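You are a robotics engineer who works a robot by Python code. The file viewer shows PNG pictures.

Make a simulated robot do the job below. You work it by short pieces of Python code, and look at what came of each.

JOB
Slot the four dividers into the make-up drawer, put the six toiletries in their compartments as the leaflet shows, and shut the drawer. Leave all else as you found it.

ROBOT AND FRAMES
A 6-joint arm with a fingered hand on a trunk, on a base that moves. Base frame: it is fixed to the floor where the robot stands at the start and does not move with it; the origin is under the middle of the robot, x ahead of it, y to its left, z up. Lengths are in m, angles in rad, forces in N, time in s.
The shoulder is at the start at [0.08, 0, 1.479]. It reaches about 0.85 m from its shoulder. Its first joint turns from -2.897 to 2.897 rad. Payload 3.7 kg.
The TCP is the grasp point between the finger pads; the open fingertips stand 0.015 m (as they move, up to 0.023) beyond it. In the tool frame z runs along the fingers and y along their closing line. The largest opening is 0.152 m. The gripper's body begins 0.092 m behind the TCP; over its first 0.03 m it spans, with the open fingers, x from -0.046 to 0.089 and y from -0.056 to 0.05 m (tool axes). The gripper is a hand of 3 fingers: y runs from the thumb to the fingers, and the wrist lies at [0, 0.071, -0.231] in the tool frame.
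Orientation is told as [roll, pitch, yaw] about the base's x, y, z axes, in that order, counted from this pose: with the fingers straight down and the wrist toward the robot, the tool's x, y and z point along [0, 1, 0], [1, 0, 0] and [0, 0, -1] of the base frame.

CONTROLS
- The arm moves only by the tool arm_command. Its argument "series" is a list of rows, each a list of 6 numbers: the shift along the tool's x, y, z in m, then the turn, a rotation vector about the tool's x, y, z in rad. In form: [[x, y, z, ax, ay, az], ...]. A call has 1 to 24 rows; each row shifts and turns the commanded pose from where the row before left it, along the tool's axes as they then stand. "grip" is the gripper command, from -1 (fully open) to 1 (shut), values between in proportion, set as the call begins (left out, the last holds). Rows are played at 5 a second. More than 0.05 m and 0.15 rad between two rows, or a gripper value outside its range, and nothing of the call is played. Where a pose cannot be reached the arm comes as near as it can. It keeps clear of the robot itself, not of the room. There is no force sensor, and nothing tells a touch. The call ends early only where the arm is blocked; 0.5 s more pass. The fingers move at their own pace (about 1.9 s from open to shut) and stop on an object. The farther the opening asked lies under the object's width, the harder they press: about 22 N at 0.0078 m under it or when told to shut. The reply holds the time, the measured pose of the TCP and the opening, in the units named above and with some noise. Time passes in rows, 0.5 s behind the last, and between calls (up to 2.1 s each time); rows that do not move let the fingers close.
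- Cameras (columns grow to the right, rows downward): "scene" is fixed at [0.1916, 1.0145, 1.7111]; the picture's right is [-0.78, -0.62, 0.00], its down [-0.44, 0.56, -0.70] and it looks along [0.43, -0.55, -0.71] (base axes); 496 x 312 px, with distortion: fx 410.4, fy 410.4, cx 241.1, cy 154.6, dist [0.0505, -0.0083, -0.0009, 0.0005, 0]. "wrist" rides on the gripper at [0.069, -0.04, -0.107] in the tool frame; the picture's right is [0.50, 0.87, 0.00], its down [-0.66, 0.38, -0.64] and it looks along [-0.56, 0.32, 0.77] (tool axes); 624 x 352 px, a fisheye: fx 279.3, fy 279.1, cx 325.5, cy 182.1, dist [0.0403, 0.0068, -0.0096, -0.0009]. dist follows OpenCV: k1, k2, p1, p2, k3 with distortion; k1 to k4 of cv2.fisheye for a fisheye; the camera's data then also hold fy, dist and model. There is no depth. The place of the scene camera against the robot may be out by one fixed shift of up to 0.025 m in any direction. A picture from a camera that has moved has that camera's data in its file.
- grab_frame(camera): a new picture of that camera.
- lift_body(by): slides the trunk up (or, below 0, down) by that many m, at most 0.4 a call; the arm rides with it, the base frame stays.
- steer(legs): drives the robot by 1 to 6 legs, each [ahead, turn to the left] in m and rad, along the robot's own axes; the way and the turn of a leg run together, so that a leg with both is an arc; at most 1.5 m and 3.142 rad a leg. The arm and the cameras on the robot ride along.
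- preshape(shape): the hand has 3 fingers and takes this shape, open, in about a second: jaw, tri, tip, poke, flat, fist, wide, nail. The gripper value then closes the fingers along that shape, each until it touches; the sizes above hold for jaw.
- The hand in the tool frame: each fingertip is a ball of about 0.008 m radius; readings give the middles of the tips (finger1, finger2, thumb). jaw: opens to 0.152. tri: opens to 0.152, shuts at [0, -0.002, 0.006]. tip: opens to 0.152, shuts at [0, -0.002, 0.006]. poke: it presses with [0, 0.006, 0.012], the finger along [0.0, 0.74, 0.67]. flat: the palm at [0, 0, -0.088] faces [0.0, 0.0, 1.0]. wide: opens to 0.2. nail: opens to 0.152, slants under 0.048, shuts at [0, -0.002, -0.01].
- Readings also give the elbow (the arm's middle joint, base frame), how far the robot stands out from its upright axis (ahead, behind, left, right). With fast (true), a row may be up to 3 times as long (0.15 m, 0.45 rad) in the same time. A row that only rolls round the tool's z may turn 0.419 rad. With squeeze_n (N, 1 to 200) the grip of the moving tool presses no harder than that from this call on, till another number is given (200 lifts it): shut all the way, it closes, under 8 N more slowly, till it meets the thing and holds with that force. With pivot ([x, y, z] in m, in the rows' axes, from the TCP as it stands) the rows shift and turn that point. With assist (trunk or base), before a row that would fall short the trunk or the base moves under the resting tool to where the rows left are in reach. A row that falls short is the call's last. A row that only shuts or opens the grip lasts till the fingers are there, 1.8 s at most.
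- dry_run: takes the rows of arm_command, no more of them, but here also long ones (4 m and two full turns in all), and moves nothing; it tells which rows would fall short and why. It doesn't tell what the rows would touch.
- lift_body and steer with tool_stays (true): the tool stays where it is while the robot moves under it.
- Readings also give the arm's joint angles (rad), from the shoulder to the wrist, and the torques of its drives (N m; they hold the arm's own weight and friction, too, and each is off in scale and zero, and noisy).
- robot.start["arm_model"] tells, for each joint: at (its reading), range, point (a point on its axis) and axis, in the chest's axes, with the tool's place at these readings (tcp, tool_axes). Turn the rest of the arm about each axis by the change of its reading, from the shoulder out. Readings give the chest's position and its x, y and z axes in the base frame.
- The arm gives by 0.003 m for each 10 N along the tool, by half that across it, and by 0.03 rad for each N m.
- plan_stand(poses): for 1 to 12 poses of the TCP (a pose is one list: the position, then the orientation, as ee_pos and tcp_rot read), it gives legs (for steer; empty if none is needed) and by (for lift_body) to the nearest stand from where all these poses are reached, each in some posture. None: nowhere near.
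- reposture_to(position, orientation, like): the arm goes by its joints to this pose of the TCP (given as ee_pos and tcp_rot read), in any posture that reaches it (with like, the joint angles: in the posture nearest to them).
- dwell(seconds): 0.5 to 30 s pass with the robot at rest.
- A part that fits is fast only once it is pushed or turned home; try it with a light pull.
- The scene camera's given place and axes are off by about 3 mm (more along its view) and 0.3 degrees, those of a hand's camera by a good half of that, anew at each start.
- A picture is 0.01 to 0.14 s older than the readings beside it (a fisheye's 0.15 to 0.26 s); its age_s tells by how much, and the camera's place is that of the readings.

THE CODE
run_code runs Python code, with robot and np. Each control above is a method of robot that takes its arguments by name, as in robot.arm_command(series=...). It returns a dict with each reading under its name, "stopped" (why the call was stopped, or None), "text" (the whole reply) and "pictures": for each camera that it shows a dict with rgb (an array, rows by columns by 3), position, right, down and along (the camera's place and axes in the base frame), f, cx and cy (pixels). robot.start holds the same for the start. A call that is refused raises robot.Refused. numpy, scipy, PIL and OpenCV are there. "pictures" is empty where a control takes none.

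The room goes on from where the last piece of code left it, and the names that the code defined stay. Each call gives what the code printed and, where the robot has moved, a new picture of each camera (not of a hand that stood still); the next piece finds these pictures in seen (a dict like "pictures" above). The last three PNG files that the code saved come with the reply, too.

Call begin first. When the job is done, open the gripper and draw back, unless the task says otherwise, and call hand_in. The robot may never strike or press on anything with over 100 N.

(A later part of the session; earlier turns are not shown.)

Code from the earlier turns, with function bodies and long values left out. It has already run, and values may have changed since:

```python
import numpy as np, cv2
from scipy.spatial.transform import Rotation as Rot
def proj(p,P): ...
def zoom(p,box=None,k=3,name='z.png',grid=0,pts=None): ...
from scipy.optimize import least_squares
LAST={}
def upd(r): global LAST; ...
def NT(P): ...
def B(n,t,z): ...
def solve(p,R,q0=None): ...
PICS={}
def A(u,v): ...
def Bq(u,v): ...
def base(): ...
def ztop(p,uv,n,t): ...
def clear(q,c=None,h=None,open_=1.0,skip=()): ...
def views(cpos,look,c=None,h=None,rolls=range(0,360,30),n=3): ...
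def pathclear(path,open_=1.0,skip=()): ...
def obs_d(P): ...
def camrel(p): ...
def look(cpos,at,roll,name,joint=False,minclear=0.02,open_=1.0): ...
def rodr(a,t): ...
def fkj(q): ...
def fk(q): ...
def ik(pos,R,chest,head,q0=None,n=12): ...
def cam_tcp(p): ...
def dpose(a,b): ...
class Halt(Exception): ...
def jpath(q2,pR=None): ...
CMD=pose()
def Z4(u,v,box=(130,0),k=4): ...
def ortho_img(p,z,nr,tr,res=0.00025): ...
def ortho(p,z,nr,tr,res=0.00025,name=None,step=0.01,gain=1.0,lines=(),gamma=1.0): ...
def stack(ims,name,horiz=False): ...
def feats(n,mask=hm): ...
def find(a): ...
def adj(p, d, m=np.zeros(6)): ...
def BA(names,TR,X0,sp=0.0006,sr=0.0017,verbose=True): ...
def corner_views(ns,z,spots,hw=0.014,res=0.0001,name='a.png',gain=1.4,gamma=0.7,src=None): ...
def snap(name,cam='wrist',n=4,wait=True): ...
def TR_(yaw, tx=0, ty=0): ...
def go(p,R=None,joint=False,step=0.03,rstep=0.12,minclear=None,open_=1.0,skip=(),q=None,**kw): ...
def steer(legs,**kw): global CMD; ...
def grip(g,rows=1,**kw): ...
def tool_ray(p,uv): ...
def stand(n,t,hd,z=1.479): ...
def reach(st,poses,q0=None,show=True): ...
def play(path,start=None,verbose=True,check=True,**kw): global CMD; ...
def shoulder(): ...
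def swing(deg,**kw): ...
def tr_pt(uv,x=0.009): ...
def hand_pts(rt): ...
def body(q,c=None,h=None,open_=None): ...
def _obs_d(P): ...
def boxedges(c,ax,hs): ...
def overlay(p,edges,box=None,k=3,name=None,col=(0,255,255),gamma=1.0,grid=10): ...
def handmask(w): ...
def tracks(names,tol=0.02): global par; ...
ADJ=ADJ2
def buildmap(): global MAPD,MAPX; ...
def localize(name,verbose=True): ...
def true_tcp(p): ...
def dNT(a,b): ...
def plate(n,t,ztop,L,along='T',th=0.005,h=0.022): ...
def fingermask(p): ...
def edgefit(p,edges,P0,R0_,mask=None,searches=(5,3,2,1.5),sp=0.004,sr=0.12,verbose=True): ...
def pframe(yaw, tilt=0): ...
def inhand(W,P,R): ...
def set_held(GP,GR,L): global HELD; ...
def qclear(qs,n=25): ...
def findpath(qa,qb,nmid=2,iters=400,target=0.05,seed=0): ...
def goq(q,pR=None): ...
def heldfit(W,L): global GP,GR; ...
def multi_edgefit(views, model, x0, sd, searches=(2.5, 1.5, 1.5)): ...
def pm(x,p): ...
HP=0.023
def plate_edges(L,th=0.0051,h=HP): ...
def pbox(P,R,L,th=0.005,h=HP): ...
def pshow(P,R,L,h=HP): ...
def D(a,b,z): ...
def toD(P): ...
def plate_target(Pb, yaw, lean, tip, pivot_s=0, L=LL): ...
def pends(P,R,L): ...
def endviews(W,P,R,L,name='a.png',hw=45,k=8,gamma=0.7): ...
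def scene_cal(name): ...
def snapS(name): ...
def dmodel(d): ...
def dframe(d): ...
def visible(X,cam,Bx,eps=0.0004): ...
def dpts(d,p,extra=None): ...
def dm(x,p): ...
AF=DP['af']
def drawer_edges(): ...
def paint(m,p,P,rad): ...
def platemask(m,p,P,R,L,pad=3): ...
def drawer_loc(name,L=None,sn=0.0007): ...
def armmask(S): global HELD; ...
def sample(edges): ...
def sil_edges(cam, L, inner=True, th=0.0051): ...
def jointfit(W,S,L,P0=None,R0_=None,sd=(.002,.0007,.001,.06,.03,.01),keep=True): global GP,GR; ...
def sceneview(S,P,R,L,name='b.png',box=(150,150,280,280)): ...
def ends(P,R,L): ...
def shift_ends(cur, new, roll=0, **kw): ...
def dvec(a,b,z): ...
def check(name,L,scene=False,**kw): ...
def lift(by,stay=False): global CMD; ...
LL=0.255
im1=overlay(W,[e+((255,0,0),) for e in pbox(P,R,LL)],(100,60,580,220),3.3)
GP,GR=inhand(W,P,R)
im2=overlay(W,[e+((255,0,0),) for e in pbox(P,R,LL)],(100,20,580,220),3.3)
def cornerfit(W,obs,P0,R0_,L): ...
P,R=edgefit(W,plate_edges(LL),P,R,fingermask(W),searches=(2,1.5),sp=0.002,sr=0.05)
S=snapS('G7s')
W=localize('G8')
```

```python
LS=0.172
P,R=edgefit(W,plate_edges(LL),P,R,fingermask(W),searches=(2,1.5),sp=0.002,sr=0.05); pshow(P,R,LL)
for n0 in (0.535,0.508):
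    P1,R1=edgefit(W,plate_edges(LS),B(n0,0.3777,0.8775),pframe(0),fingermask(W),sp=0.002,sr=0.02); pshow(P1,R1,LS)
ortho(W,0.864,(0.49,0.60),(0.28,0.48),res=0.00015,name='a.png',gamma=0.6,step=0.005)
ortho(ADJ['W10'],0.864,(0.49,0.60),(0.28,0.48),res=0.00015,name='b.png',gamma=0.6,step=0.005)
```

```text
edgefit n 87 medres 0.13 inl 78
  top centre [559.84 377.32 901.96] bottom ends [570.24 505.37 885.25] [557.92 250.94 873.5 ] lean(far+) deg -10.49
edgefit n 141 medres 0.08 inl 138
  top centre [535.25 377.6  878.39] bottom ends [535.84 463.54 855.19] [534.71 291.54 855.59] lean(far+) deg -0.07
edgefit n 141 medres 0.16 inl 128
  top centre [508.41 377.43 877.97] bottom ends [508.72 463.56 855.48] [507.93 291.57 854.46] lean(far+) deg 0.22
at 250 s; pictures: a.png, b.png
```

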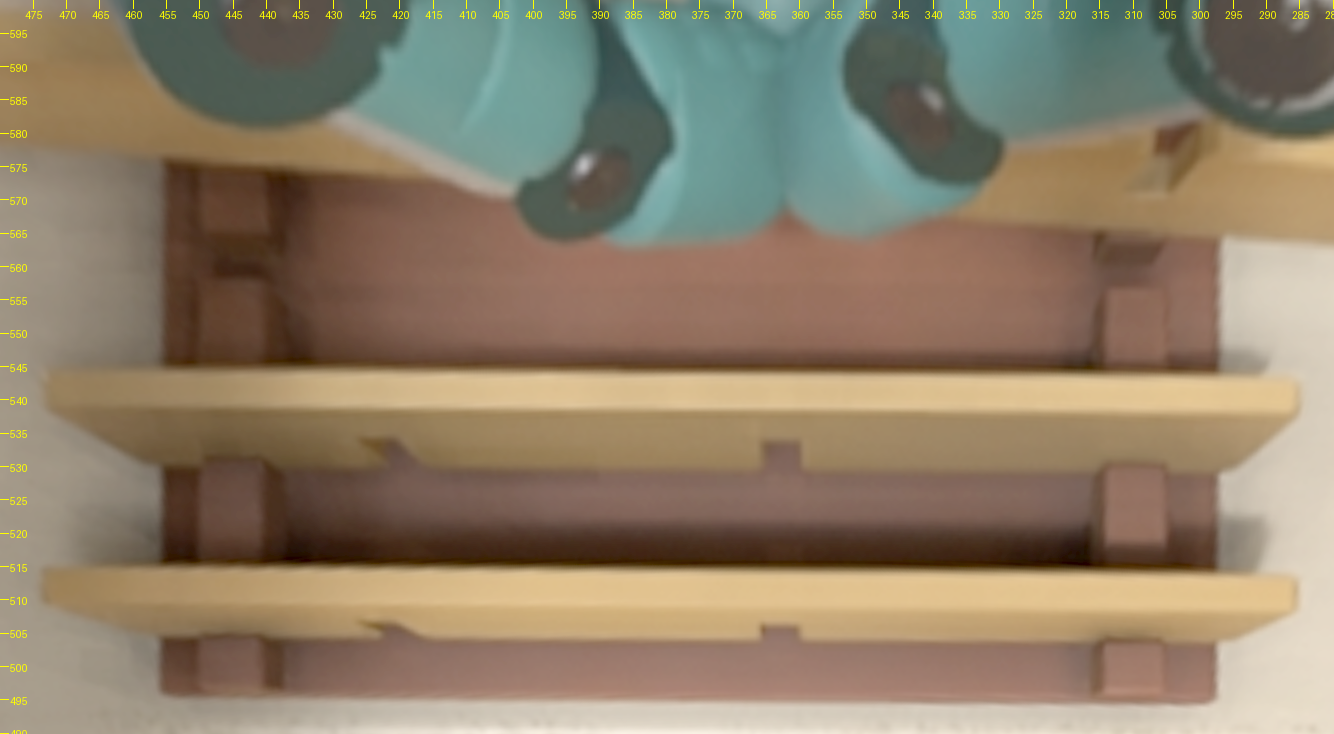

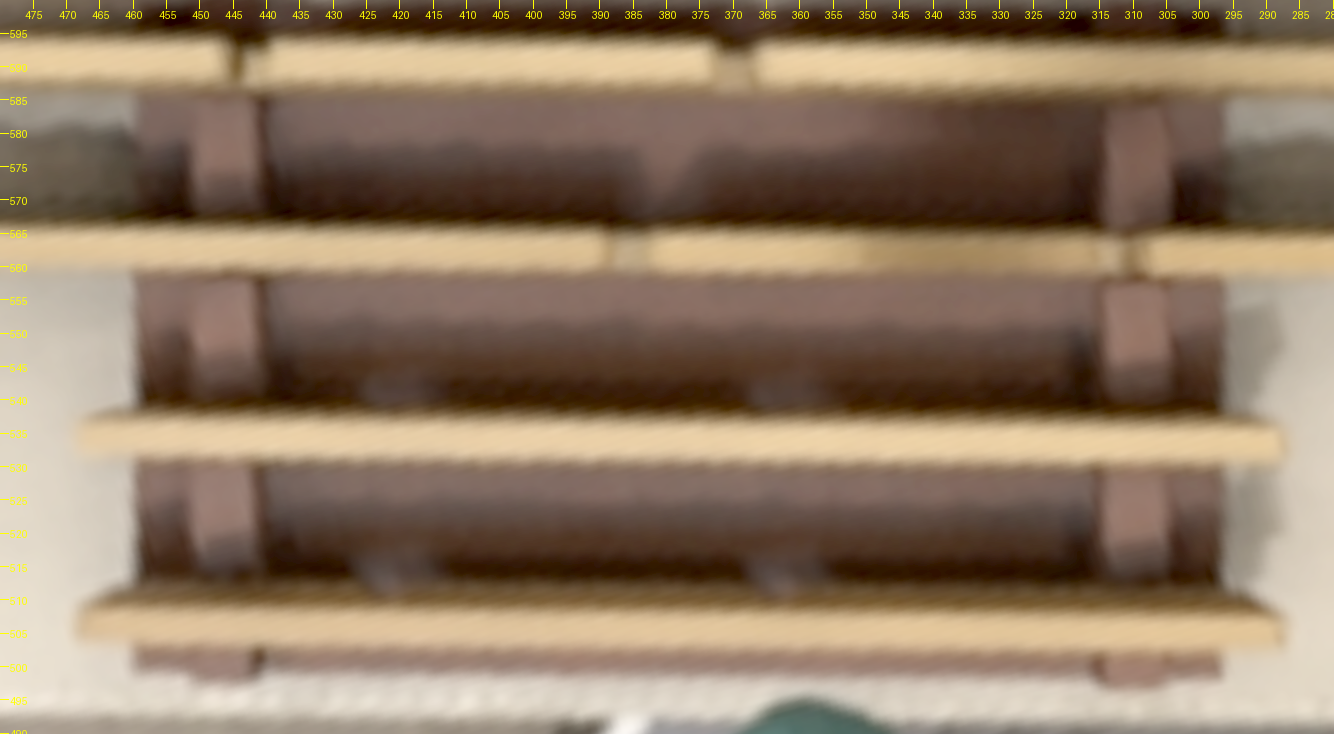

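```python
GP,GR=inhand(W,P,R)
cur=ends(P,R,LL); new=np.array([B(0.5625,0.505,0.872),B(0.5610,0.250,0.872)])
shift_ends(cur,new,roll=-6,step=0.002,rstep=0.012)
snap('G9'); W=localize('G9'); P,R=heldfit(W,LL)
overlay(W,[e+((255,0,0),) for e in pbox(P,R,LL)],(100,40,580,220),3.3,'a.png')
```

```text
t 252.3 NT [556.2 362.1 908.8] w 0.0022 q [-1.15  0.07  0.    1.61 -0.79 -1.76 -1.63] errNT [-1.1 -0.4 -0.2] [ 0.03 -0.27 -0.15]
loc G9 8 inl 7 shift [ 0.28 -0.15 -0.5 ] sig [0.23 0.22 0.31]
edgefit n 85 medres 0.11 inl 83
  top centre [560.17 378.09 895.38] bottom ends [563.33 505.5  872.06] [560.08 250.52 872.8 ] lean(far+) deg -3.82
  in-hand change mm [-0.11  0.05  0.  ] deg [-0.92 -0.19 -0.2 ]
at 253 s; pictures: scene, wrist, a.png
```

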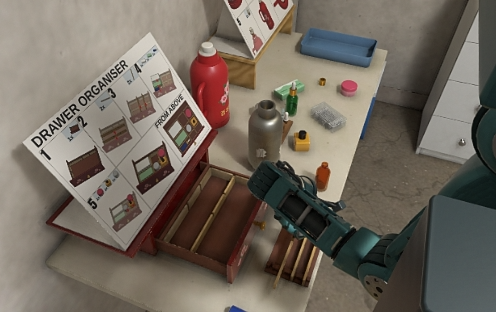

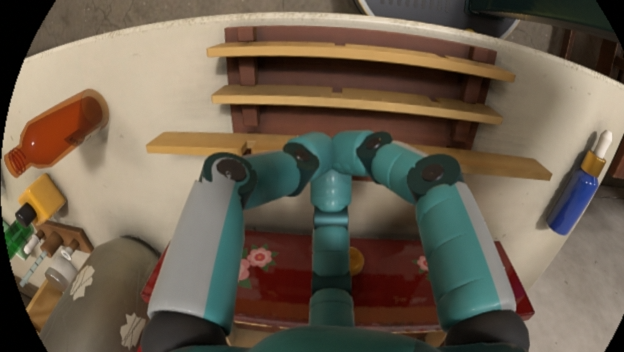

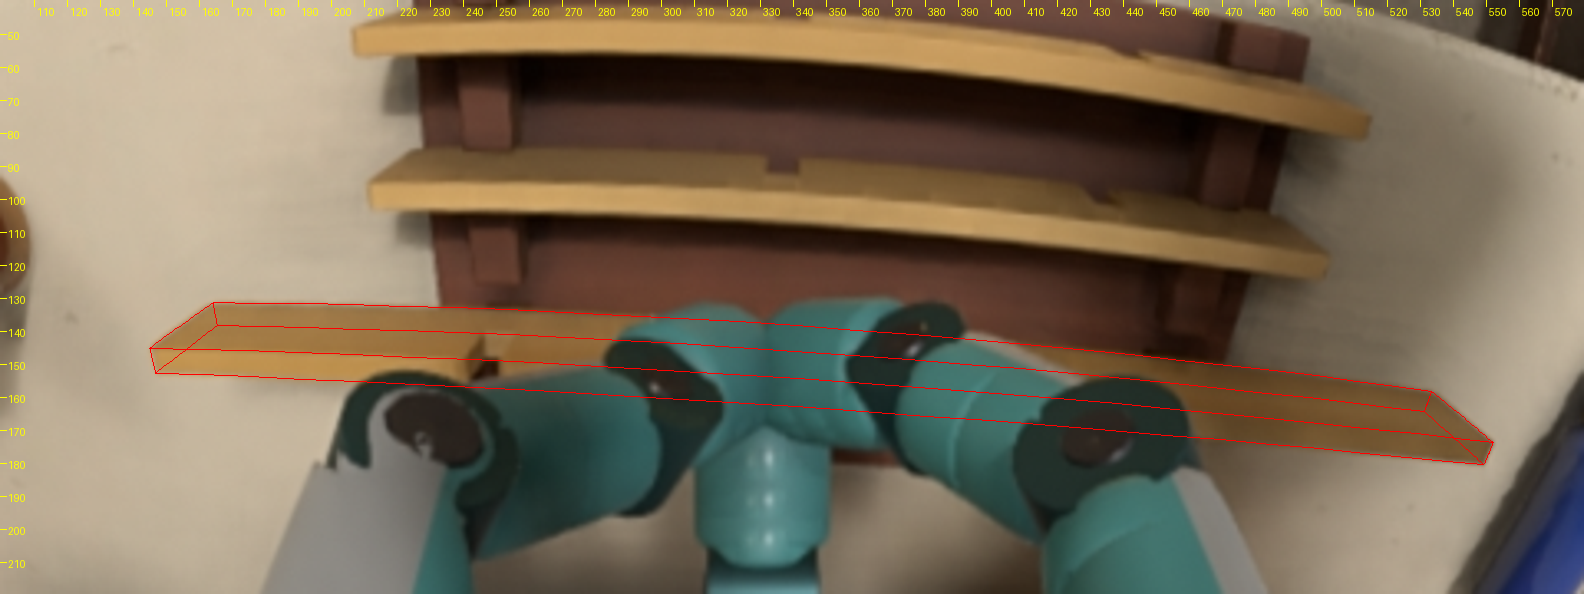

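```python
cur=ends(P,R,LL); new=np.array([B(0.5627,0.5055,0.8565),B(0.5609,0.2505,0.8565)])
shift_ends(cur,new,step=0.002,rstep=0.012)
snap('G10'); W=localize('G10'); P,R=heldfit(W,LL)
overlay(W,[e+((255,0,0),) for e in pbox(P,R,LL)],(100,40,580,220),3.3,'a.png')
```

```text
t 254.9 NT [556.7 361.6 894. ] w 0.0022 q [-1.16  0.07  0.    1.55 -0.78 -1.71 -1.59] errNT [-0.7 -0.9  1. ] [-0.16 -0.07  0.09]
loc G10 6 inl 4 shift [ 0.25 -0.34 -0.23] sig [0.23 0.22 0.34]
edgefit n 88 medres 0.11 inl 85
  top centre [560.17 377.62 878.98] bottom ends [562.12 505.19 856.47] [561.42 250.2  855.61] lean(far+) deg -3.99
  in-hand change mm [ 0.71  0.08 -0.02] deg [0.13 0.41 0.03]
at 255 s; pictures: scene, wrist, a.png
```

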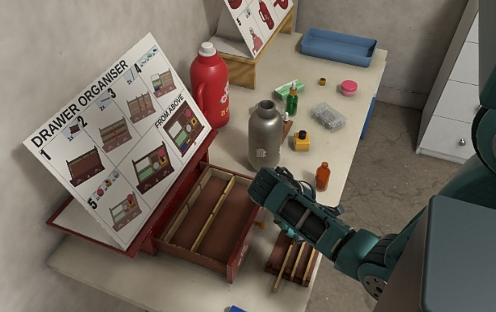

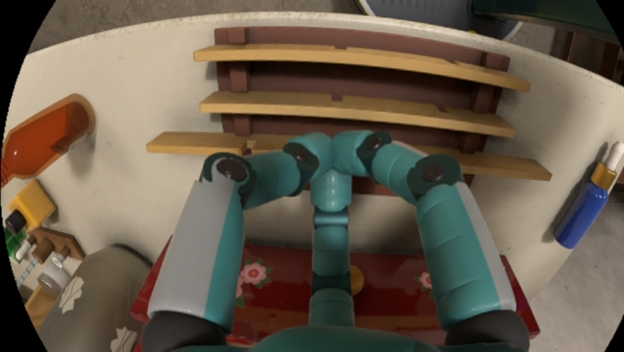

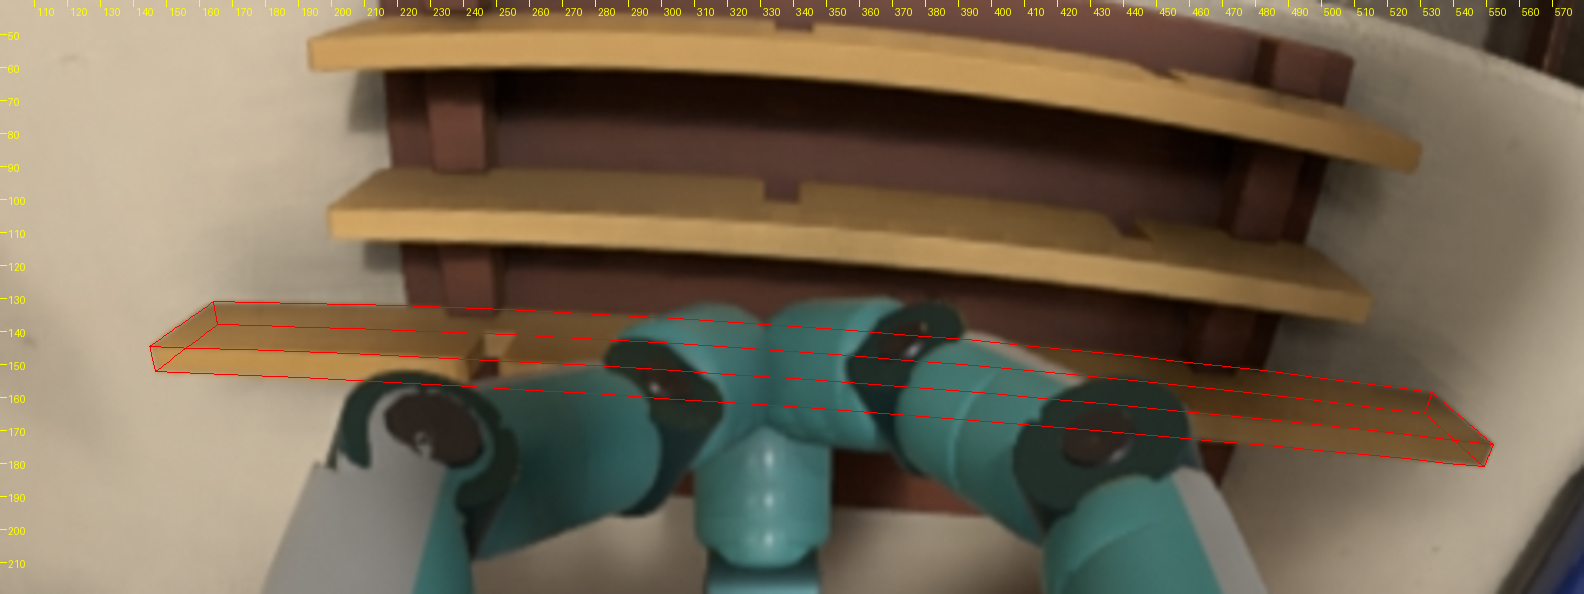

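```python
grip(0.75,rows=4); HELD=None
go(CMD[0]+[0,0,0.012],step=0.006)
go(B(0.558,0.362,0.905),TR_(60),step=0.01)
go(B(0.5578,0.362,0.876),TR_(60),step=0.005)
grip(1.0,squeeze_n=5)
go(B(0.5567,0.362,0.876),TR_(60),step=0.001)
grip(1.0,squeeze_n=16,rows=4)
snap('G11'); W=localize('G11'); print(dNT(true_tcp(W),CMD),LAST['fingertips'],LAST['gripper_width'])
P,R=edgefit(W,plate_edges(LL),B(0.5618,0.3776,0.878),pframe(0),fingermask(W),sp=0.002,sr=0.05); pshow(P,R,LL)
P1,R1=edgefit(W,plate_edges(LS),B(0.5084,0.3777,0.878),pframe(0),fingermask(W),sp=0.002,sr=0.02); pshow(P1,R1,LS)
GP,GR=inhand(W,P,R); print(GP*1000)
overlay(W,[e+((255,0,0),) for e in pbox(P,R,LL)],(100,40,580,220),3.3,'a.png')
```

```text
grip 0.75 w 0.0185 [[0.015, 0.0088, 0.0062], [-0.0155, 0.0087, 0.0058], [-0.0003, -0.0183, 0.0063]] None
t 257.7 NT [555.9 361.2 905.9] w 0.0185 q [-1.15  0.06  0.    1.6  -0.79 -1.74 -1.63] errNT [-1.5 -1.3  0.9] [-0.31 -0.12  0.1 ]
t 258.5 NT [557.9 361.1 905.4] w 0.0185 q [-1.09  0.03  0.    1.67 -0.7  -1.72 -1.6 ] errNT [-0.1 -0.9  0.4] [ 0.09 -0.18 -0.05]
t 260.0 NT [558.3 360.9 876.6] w 0.0185 q [-1.09  0.04  0.    1.56 -0.7  -1.63 -1.53] errNT [ 0.5 -1.1  0.6] [ 0.05 -0.03 -0.05]
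grip 1.0 w 0.0069 [[0.0078, 0.0045, 0.0074], [-0.0117, 0.0064, 0.0069], [-0.0001, -0.0122, 0.0068]] None
t 261.8 NT [556.7 361.7 877.4] w 0.0078 q [-1.09  0.03  0.    1.56 -0.7  -1.63 -1.53] errNT [-0.1 -0.3  1.4] [ 0.05 -0.03 -0.05]
grip 1.0 w 0.0072 [[0.0057, 0.0028, 0.0058], [-0.0108, 0.0057, 0.0059], [-0.0006, -0.0069, 0.0042]] None
loc G11 5 inl 3 shift [-0.35 -0.09 -0.56] sig [0.4  0.46 0.37]
(array([0.3 , 0.79, 1.52]), array([ 0.11, -0.09, -0.11])) [[0.0057, 0.0028, 0.0058], [-0.0108, 0.0057, 0.0059], [-0.0006, -0.0069, 0.0042]] 0.0072
edgefit n 76 medres 0.07 inl 68
  top centre [562.47 378.35 880.04] bottom ends [561.36 505.78 856.68] [560.51 250.78 857.49] lean(far+) deg 3.81
edgefit n 139 medres 0.11 inl 115
  top centre [507.93 379.37 878.85] bottom ends [508.62 465.21 855.26] [507.19 293.22 856.45] lean(far+) deg 0.05
[ 3.1582 16.1915 -2.4763]
at 263 s; pictures: scene, wrist, a.png
```

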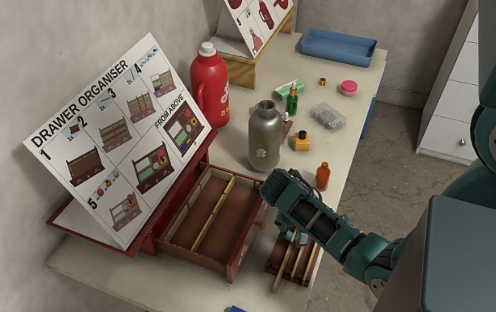

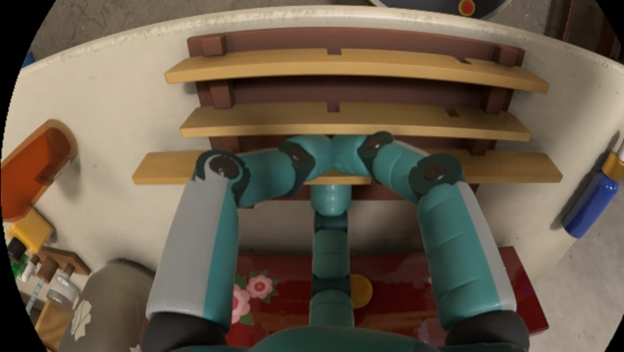

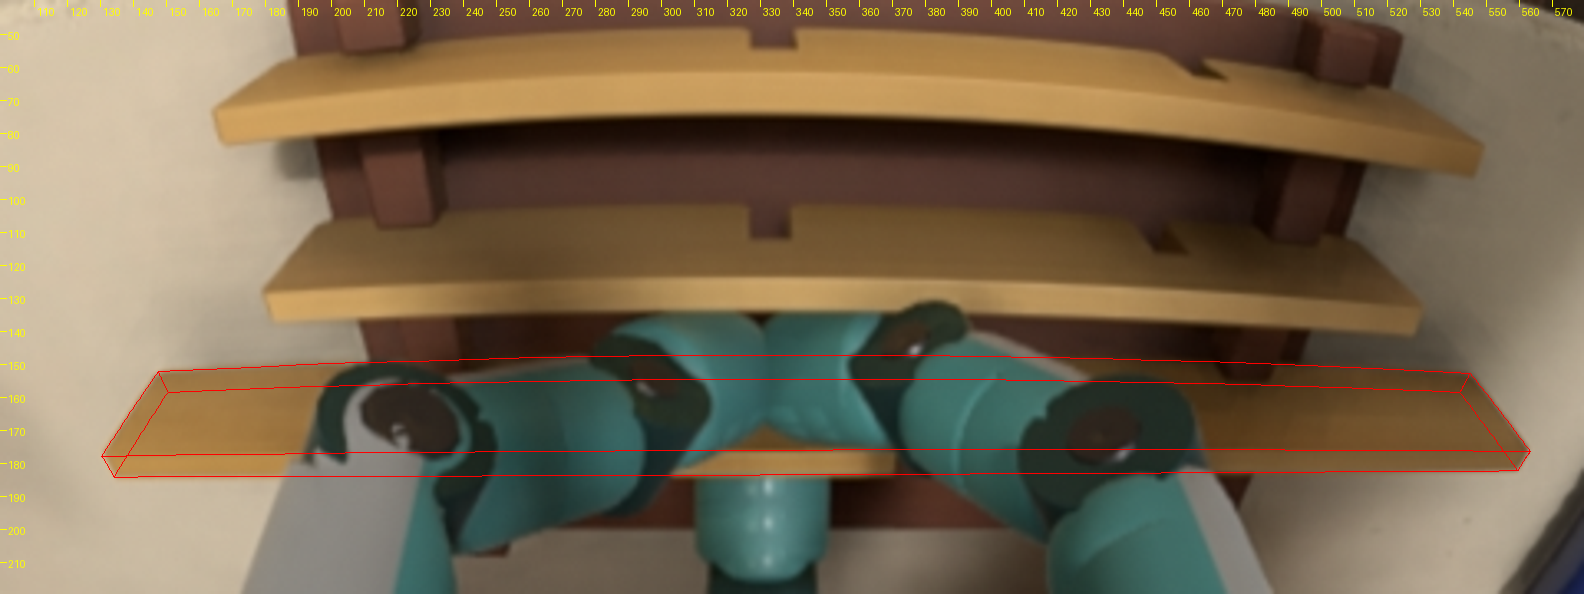

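```python
go(B(0.557,0.362,0.882),TR_(60),step=0.002)
snap('G12'); W=PICS['G12']; P,R=heldfit(W,LL); print(LAST['fingertips'],LAST['gripper_width'])
im1=overlay(W,[e+((255,0,0),) for e in pbox(P,R,LL)],(100,100,580,220),3.3)
if GP[2]<0.002:
    go(B(0.557,0.362,0.892),TR_(60),step=0.002)
    snap('G13'); W=PICS['G13']; P,R=heldfit(W,LL); print(LAST['fingertips'],LAST['gripper_width'])
stack([im1,overlay(W,[e+((255,0,0),) for e in pbox(P,R,LL)],(100,100,580,220),3.3)],'a.png')
```

```text
t 264.3 NT [556.1 361.8 882.4] w 0.0072 q [-1.09  0.03  0.    1.58 -0.7  -1.65 -1.54] errNT [-0.9 -0.2  0.4] [ 0.02 -0.08  0.06]
edgefit n 86 medres 0.14 inl 80
  top centre [563.51 378.13 884.53] bottom ends [563.2  505.41 860.37] [559.97 250.45 862.86] lean(far+) deg 4.78
  in-hand change mm [ 0.37  0.45 -0.24] deg [-1.03 -0.4  -0.63]
[[0.0057, 0.0028, 0.0058], [-0.0108, 0.0057, 0.0059], [-0.0006, -0.0069, 0.0042]] 0.0072
t 266.1 NT [557.5 360.7 892.5] w 0.0072 q [-1.09  0.03  0.    1.62 -0.7  -1.68 -1.57] errNT [ 0.6 -1.3  0.5] [ 0.1  -0.06 -0.11]
edgefit n 80 medres 0.15 inl 73
  top centre [563.4  377.38 894.96] bottom ends [563.37 504.6  870.48] [559.61 249.65 873.61] lean(far+) deg 4.76
  in-hand change mm [-0.42 -0.04  0.02] deg [ 0.09 -0.15 -0.17]
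[[0.0057, 0.0028, 0.0058], [-0.0108, 0.0057, 0.0059], [-0.0006, -0.0069, 0.0042]] 0.0072
at 267 s; pictures: scene, wrist, a.png
```

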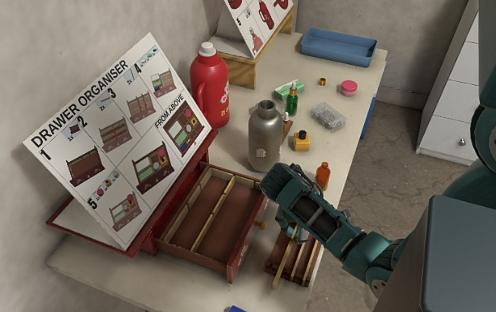

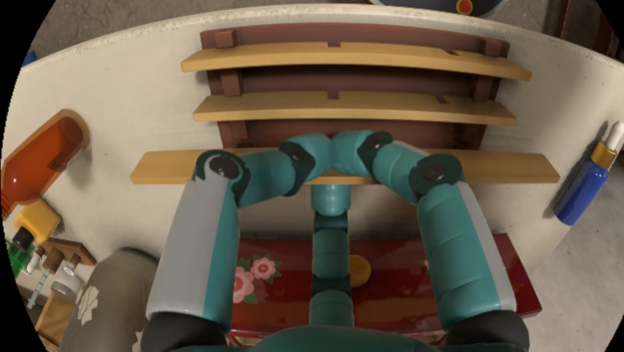

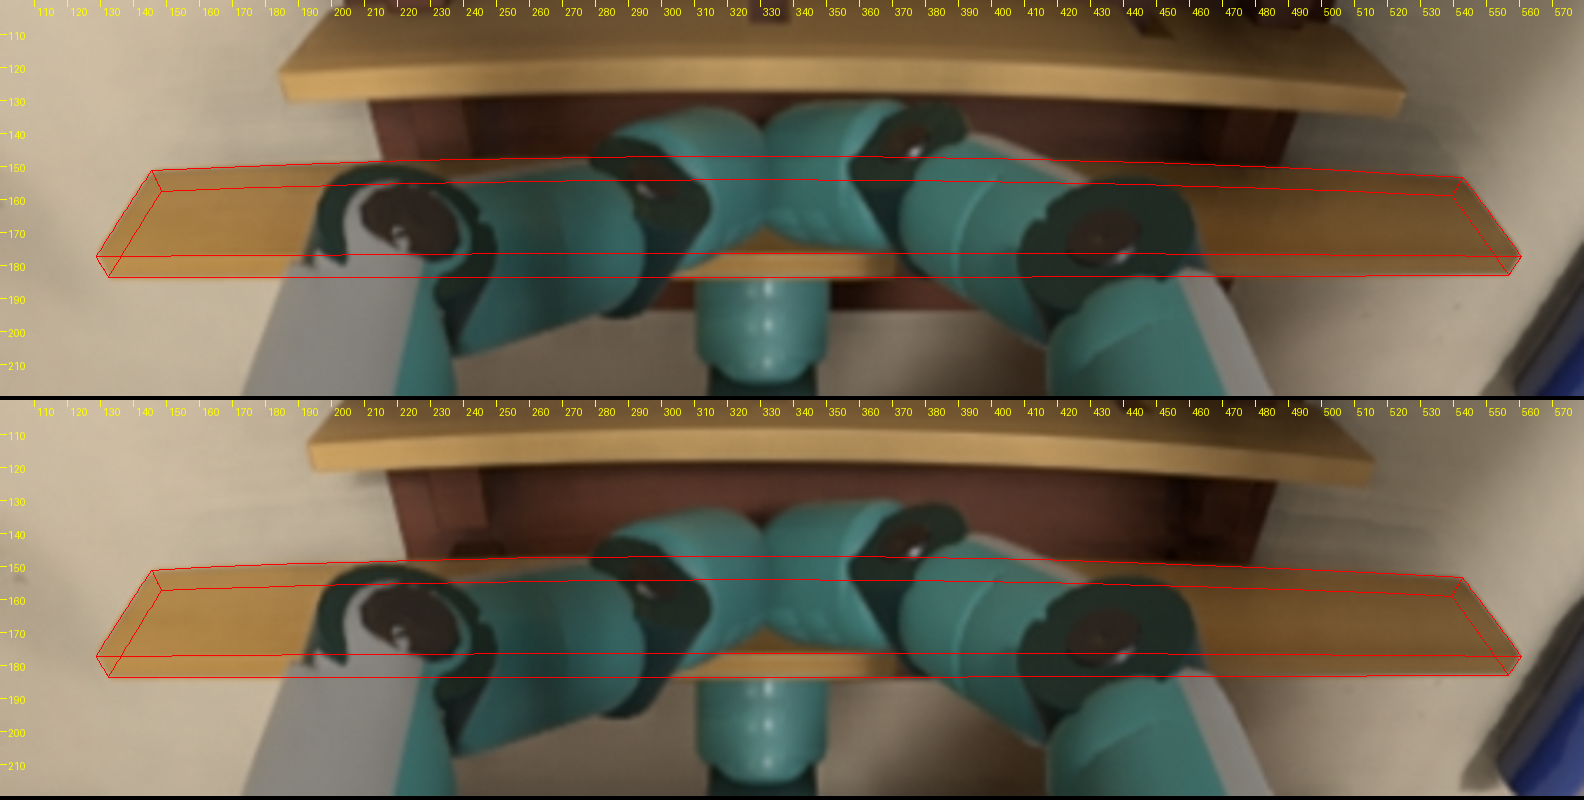

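```python
set_held(GP,GR,LL)
go(B(0.56,0.362,0.94),TR_(62),step=0.012,minclear=-0.01)
go(B(0.58,0.362,0.985),TR_(72),step=0.015,minclear=0.003)
go(B(0.705,0.362,0.985),TR_(72),step=0.02,minclear=0.003)
p_,R_=plate_target(D(AF,0,0.910),0,1.5,1.5,0,LL); print(NT(p_),np.degrees(np.arccos(-R_[2,2])),solve(p_,R_),clear(solve(p_,R_)))
for dz in (-0.02,-0.03): q=solve(p_+[0,0,dz],R_); print(np.round(q,2),clear(q,skip=('drawer',)))
go(p_+[0,0,0.02],R_,step=0.015,minclear=0.003)
go(p_,R_,step=0.01)
W,S,P,R=check('K1',LL); sceneview(S,P,R,LL)
```

```text
t 267.9 NT [560.4 360.5 940.7] w 0.0072 q [-1.1   0.03  0.    1.8  -0.72 -1.79 -1.71] errNT [ 0.4 -1.5  0.7] [ 0.02 -0.08 -0.1 ]
t 269.1 NT [579.9 360.7 985.4] w 0.0072 q [-1.12  0.08  0.    1.92 -0.72 -1.83 -1.93] errNT [-0.1 -1.2  0.4] [-0.23  0.02 -0.25]
t 271.1 NT [705.5 361.7 985.6] w 0.0072 q [-1.25  0.42  0.    1.43 -0.72 -1.79 -1.74] errNT [ 0.5 -0.3  0.6] [-0.23  0.02 -0.25]
[0.7031 0.3615 0.9306] 3.3941083581448273 [-1.2353  0.3992  0.      1.2526 -0.682  -1.7187 -1.4278] ('drawer', 0.008)
[-1.24  0.41  0.    1.17 -0.68 -1.66 -1.38] ('front', 0.004)
[-1.24  0.41  0.    1.12 -0.67 -1.62 -1.35] ('front', -0.0)
t 272.2 NT [702.6 360.8 949.7] w 0.0072 q [-1.23  0.4   0.    1.33 -0.69 -1.77 -1.48] errNT [-0.6 -0.7 -0.9] [-0.04 -0.11 -0.04]
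t 273.0 NT [703.5 361.2 929.8] w 0.0072 q [-1.23  0.4   0.    1.25 -0.68 -1.71 -1.43] errNT [ 0.3 -0.3 -0.8] [ 0.04 -0.09  0.14]
drawer_loc shift [ 0.58 -0.92  0.15] [-0.02  0.01  0.02]  tcp-cmd [ 0.95 -0.47 -0.44] [ 0.07 -0.08  0.08]
  change mm [-0.43 -0.23  0.38] deg [ 0.22 -0.27 -0.51] lean 1.18
  ends in drawer frame [-57.84 127.36 906.08] [ -59.76 -127.52  913.7 ]
  tips [[0.0055, 0.0029, 0.0043], [-0.0108, 0.0057, 0.0059], [-0.0006, -0.0069, 0.0042]] 0.0072
at 274 s; pictures: scene, wrist, a.png, b.png
```

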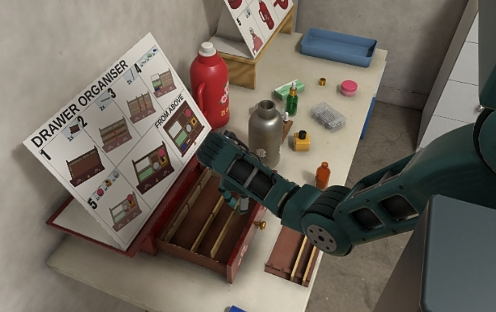

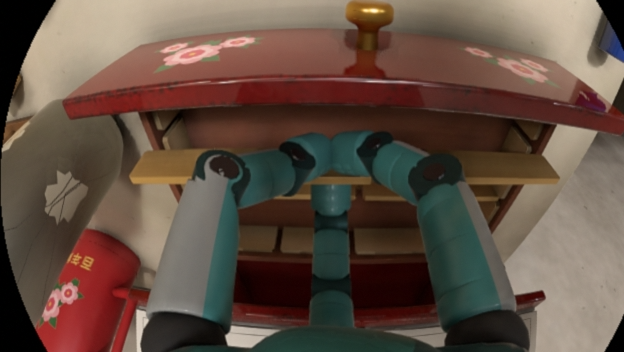

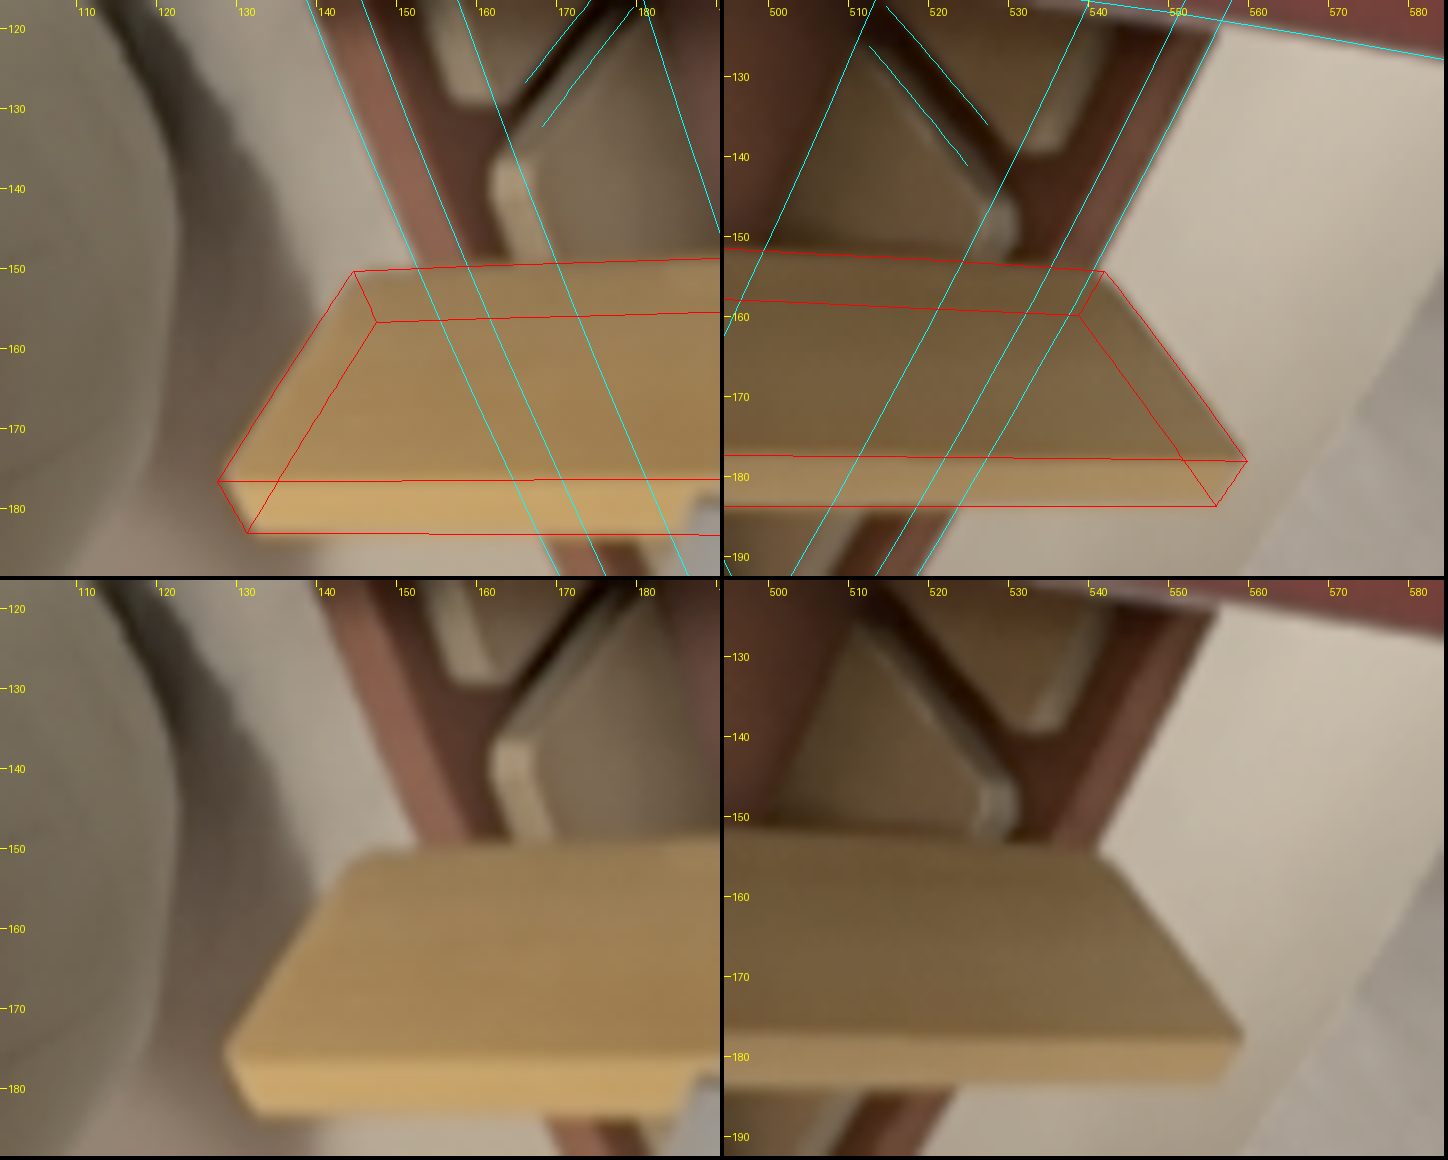

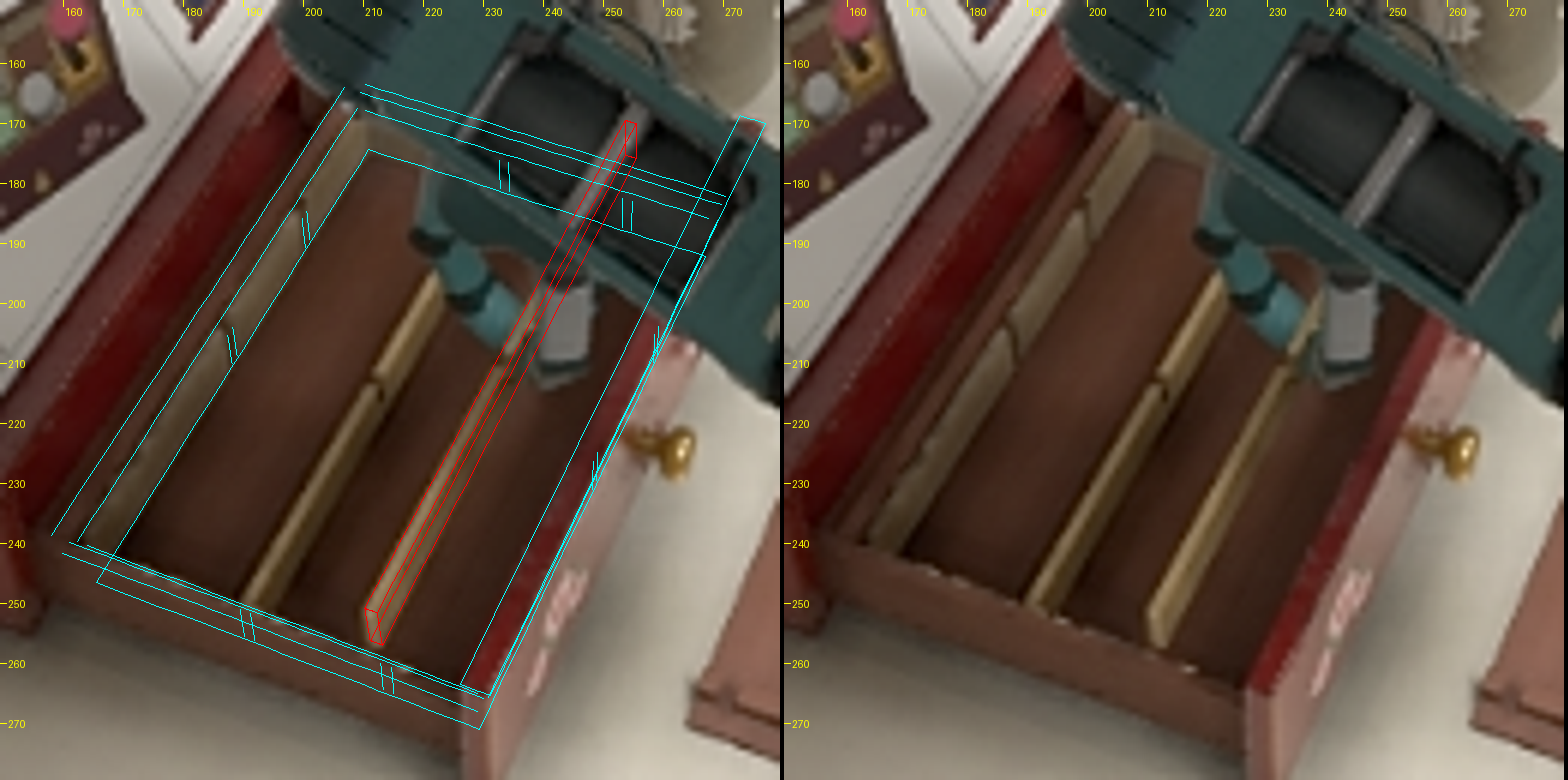

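```python
def to_ends(P,R,L,e0,e1,**kw):
    cur=ends(P,R,L); new=np.array([D(*(np.array(e0)/1000)),D(*(np.array(e1)/1000))]); return shift_ends(cur,new,**kw)
cur=ends(P,R,LL); new=np.array([D(AF,0.1272,0.904),D(AF,-0.1277,0.9115)]); shift_ends(cur,new,step=0.003)
go(CMD[0]+[0,0,-0.011],step=0.002)
W,S,P,R=check('K2',LL); print(LAST['joint torques'])
```

```text
t 274.0 NT [702.2 360.9 930.6] w 0.0072 q [-1.23  0.4   0.    1.25 -0.68 -1.7  -1.44] errNT [-0.1 -0.3  2.2] [-0.06 -0.    0.11]
t 275.5 NT [703.8 360.  916.6] w 0.0072 q [-1.23  0.4   0.    1.2  -0.68 -1.67 -1.4 ] errNT [ 1.5 -1.3 -0.8] [-0.02 -0.16  0.16]
drawer_loc shift [ 1.23  0.55 -0.38] [ 0.04  0.06 -0.01]  tcp-cmd [ 1.37 -1.04  0.02] [ 0.1  -0.19  0.19]
  change mm [-0.1   0.17 -0.12] deg [-0.14  0.09  0.06] lean 1.23
  ends in drawer frame [-59.55 126.77 893.68] [ -58.84 -128.13  900.57]
  tips [[0.0055, 0.0029, 0.0043], [-0.0108, 0.0057, 0.0059], [-0.0006, -0.0069, 0.0042]] 0.0072
[0.6, 10.61, 0.83, 5.08, -0.64, -0.05, 0.0]
at 276 s; pictures: scene, wrist, a.png
```

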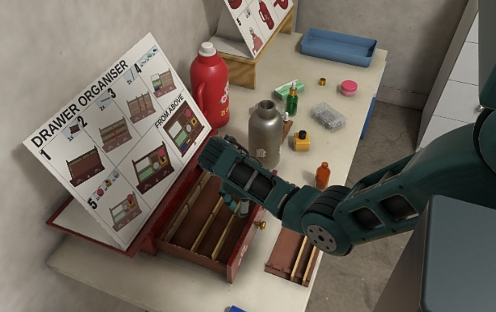

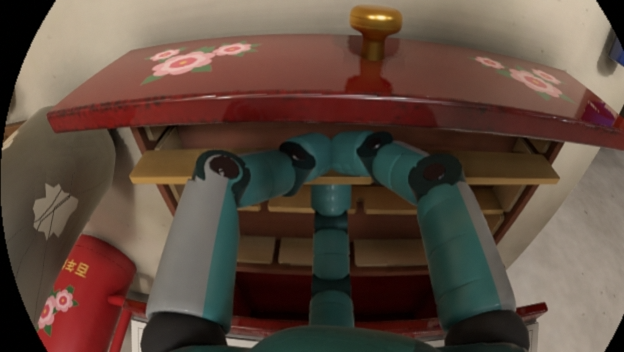

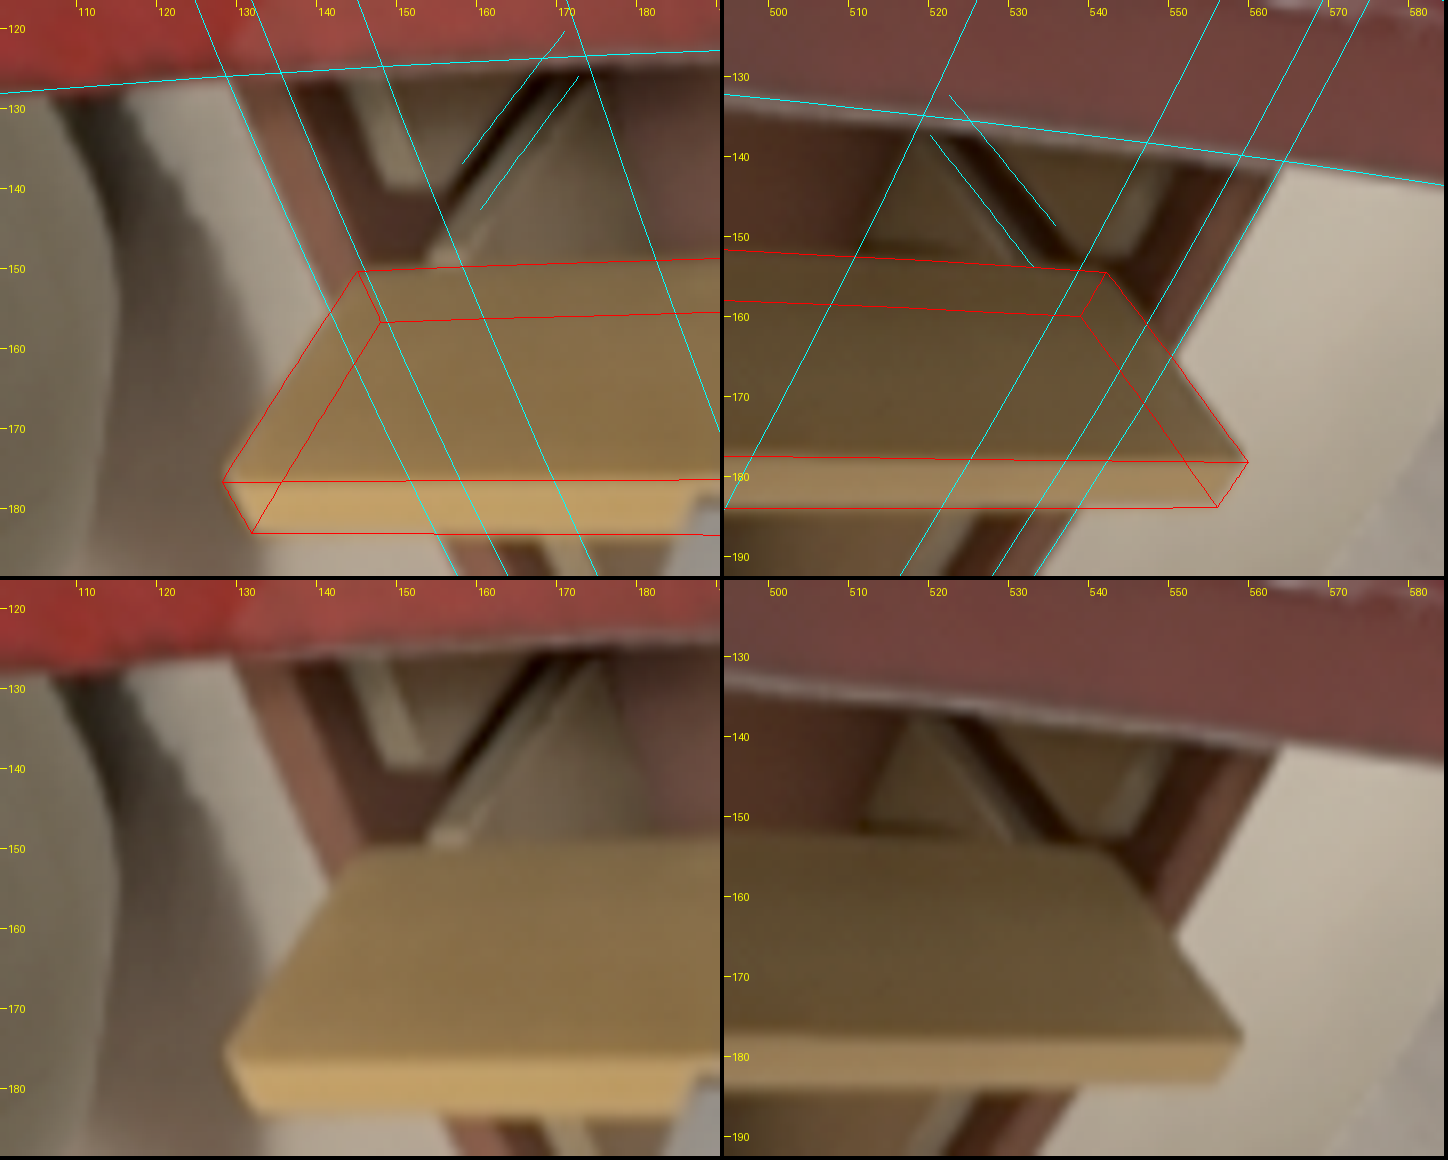

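```python
cur=ends(P,R,LL); new=cur+np.array([dvec(-0.3,0.6,-1),dvec(-1.0,0.6,-1)]); shift_ends(cur,new,step=0.002); cur=new
new=cur+np.array([dvec(0,0,-7),dvec(0,0,-12)]); shift_ends(cur,new,step=0.0015)
W,S,P,R=check('K3',LL); print(LAST['joint torques'])
```

```text
t 276.5 NT [703.1 361.7 918.2] w 0.0072 q [-1.23  0.4   0.    1.2  -0.68 -1.67 -1.4 ] errNT [ 1.5 -0.1  1.8] [-0.02 -0.15  0.32]
t 278.3 NT [702.  360.6 906.6] w 0.0072 q [-1.22  0.41  0.    1.15 -0.66 -1.64 -1.38] errNT [ 0.4 -0.9 -0.1] [-0.09 -0.15 -0.13]
drawer_loc shift [-0.38  0.15 -0.48] [-0.01  0.02 -0.03]  tcp-cmd [ 1.91 -1.09 -0.04] [ 0.04 -0.27 -0.14]
  change mm [-0.58 -0.4   0.4 ] deg [ 0.52 -0.24  0.08] lean 0.62
  ends in drawer frame [-58.92 127.83 885.29] [ -59.99 -127.15  888.54]
  tips [[0.0055, 0.0029, 0.0043], [-0.0108, 0.0057, 0.0059], [-0.0006, -0.0069, 0.0042]] 0.0072
[0.06, 11.05, 0.75, 4.73, -0.65, -0.06, -0.01]
at 279 s; pictures: scene, wrist, a.png
```

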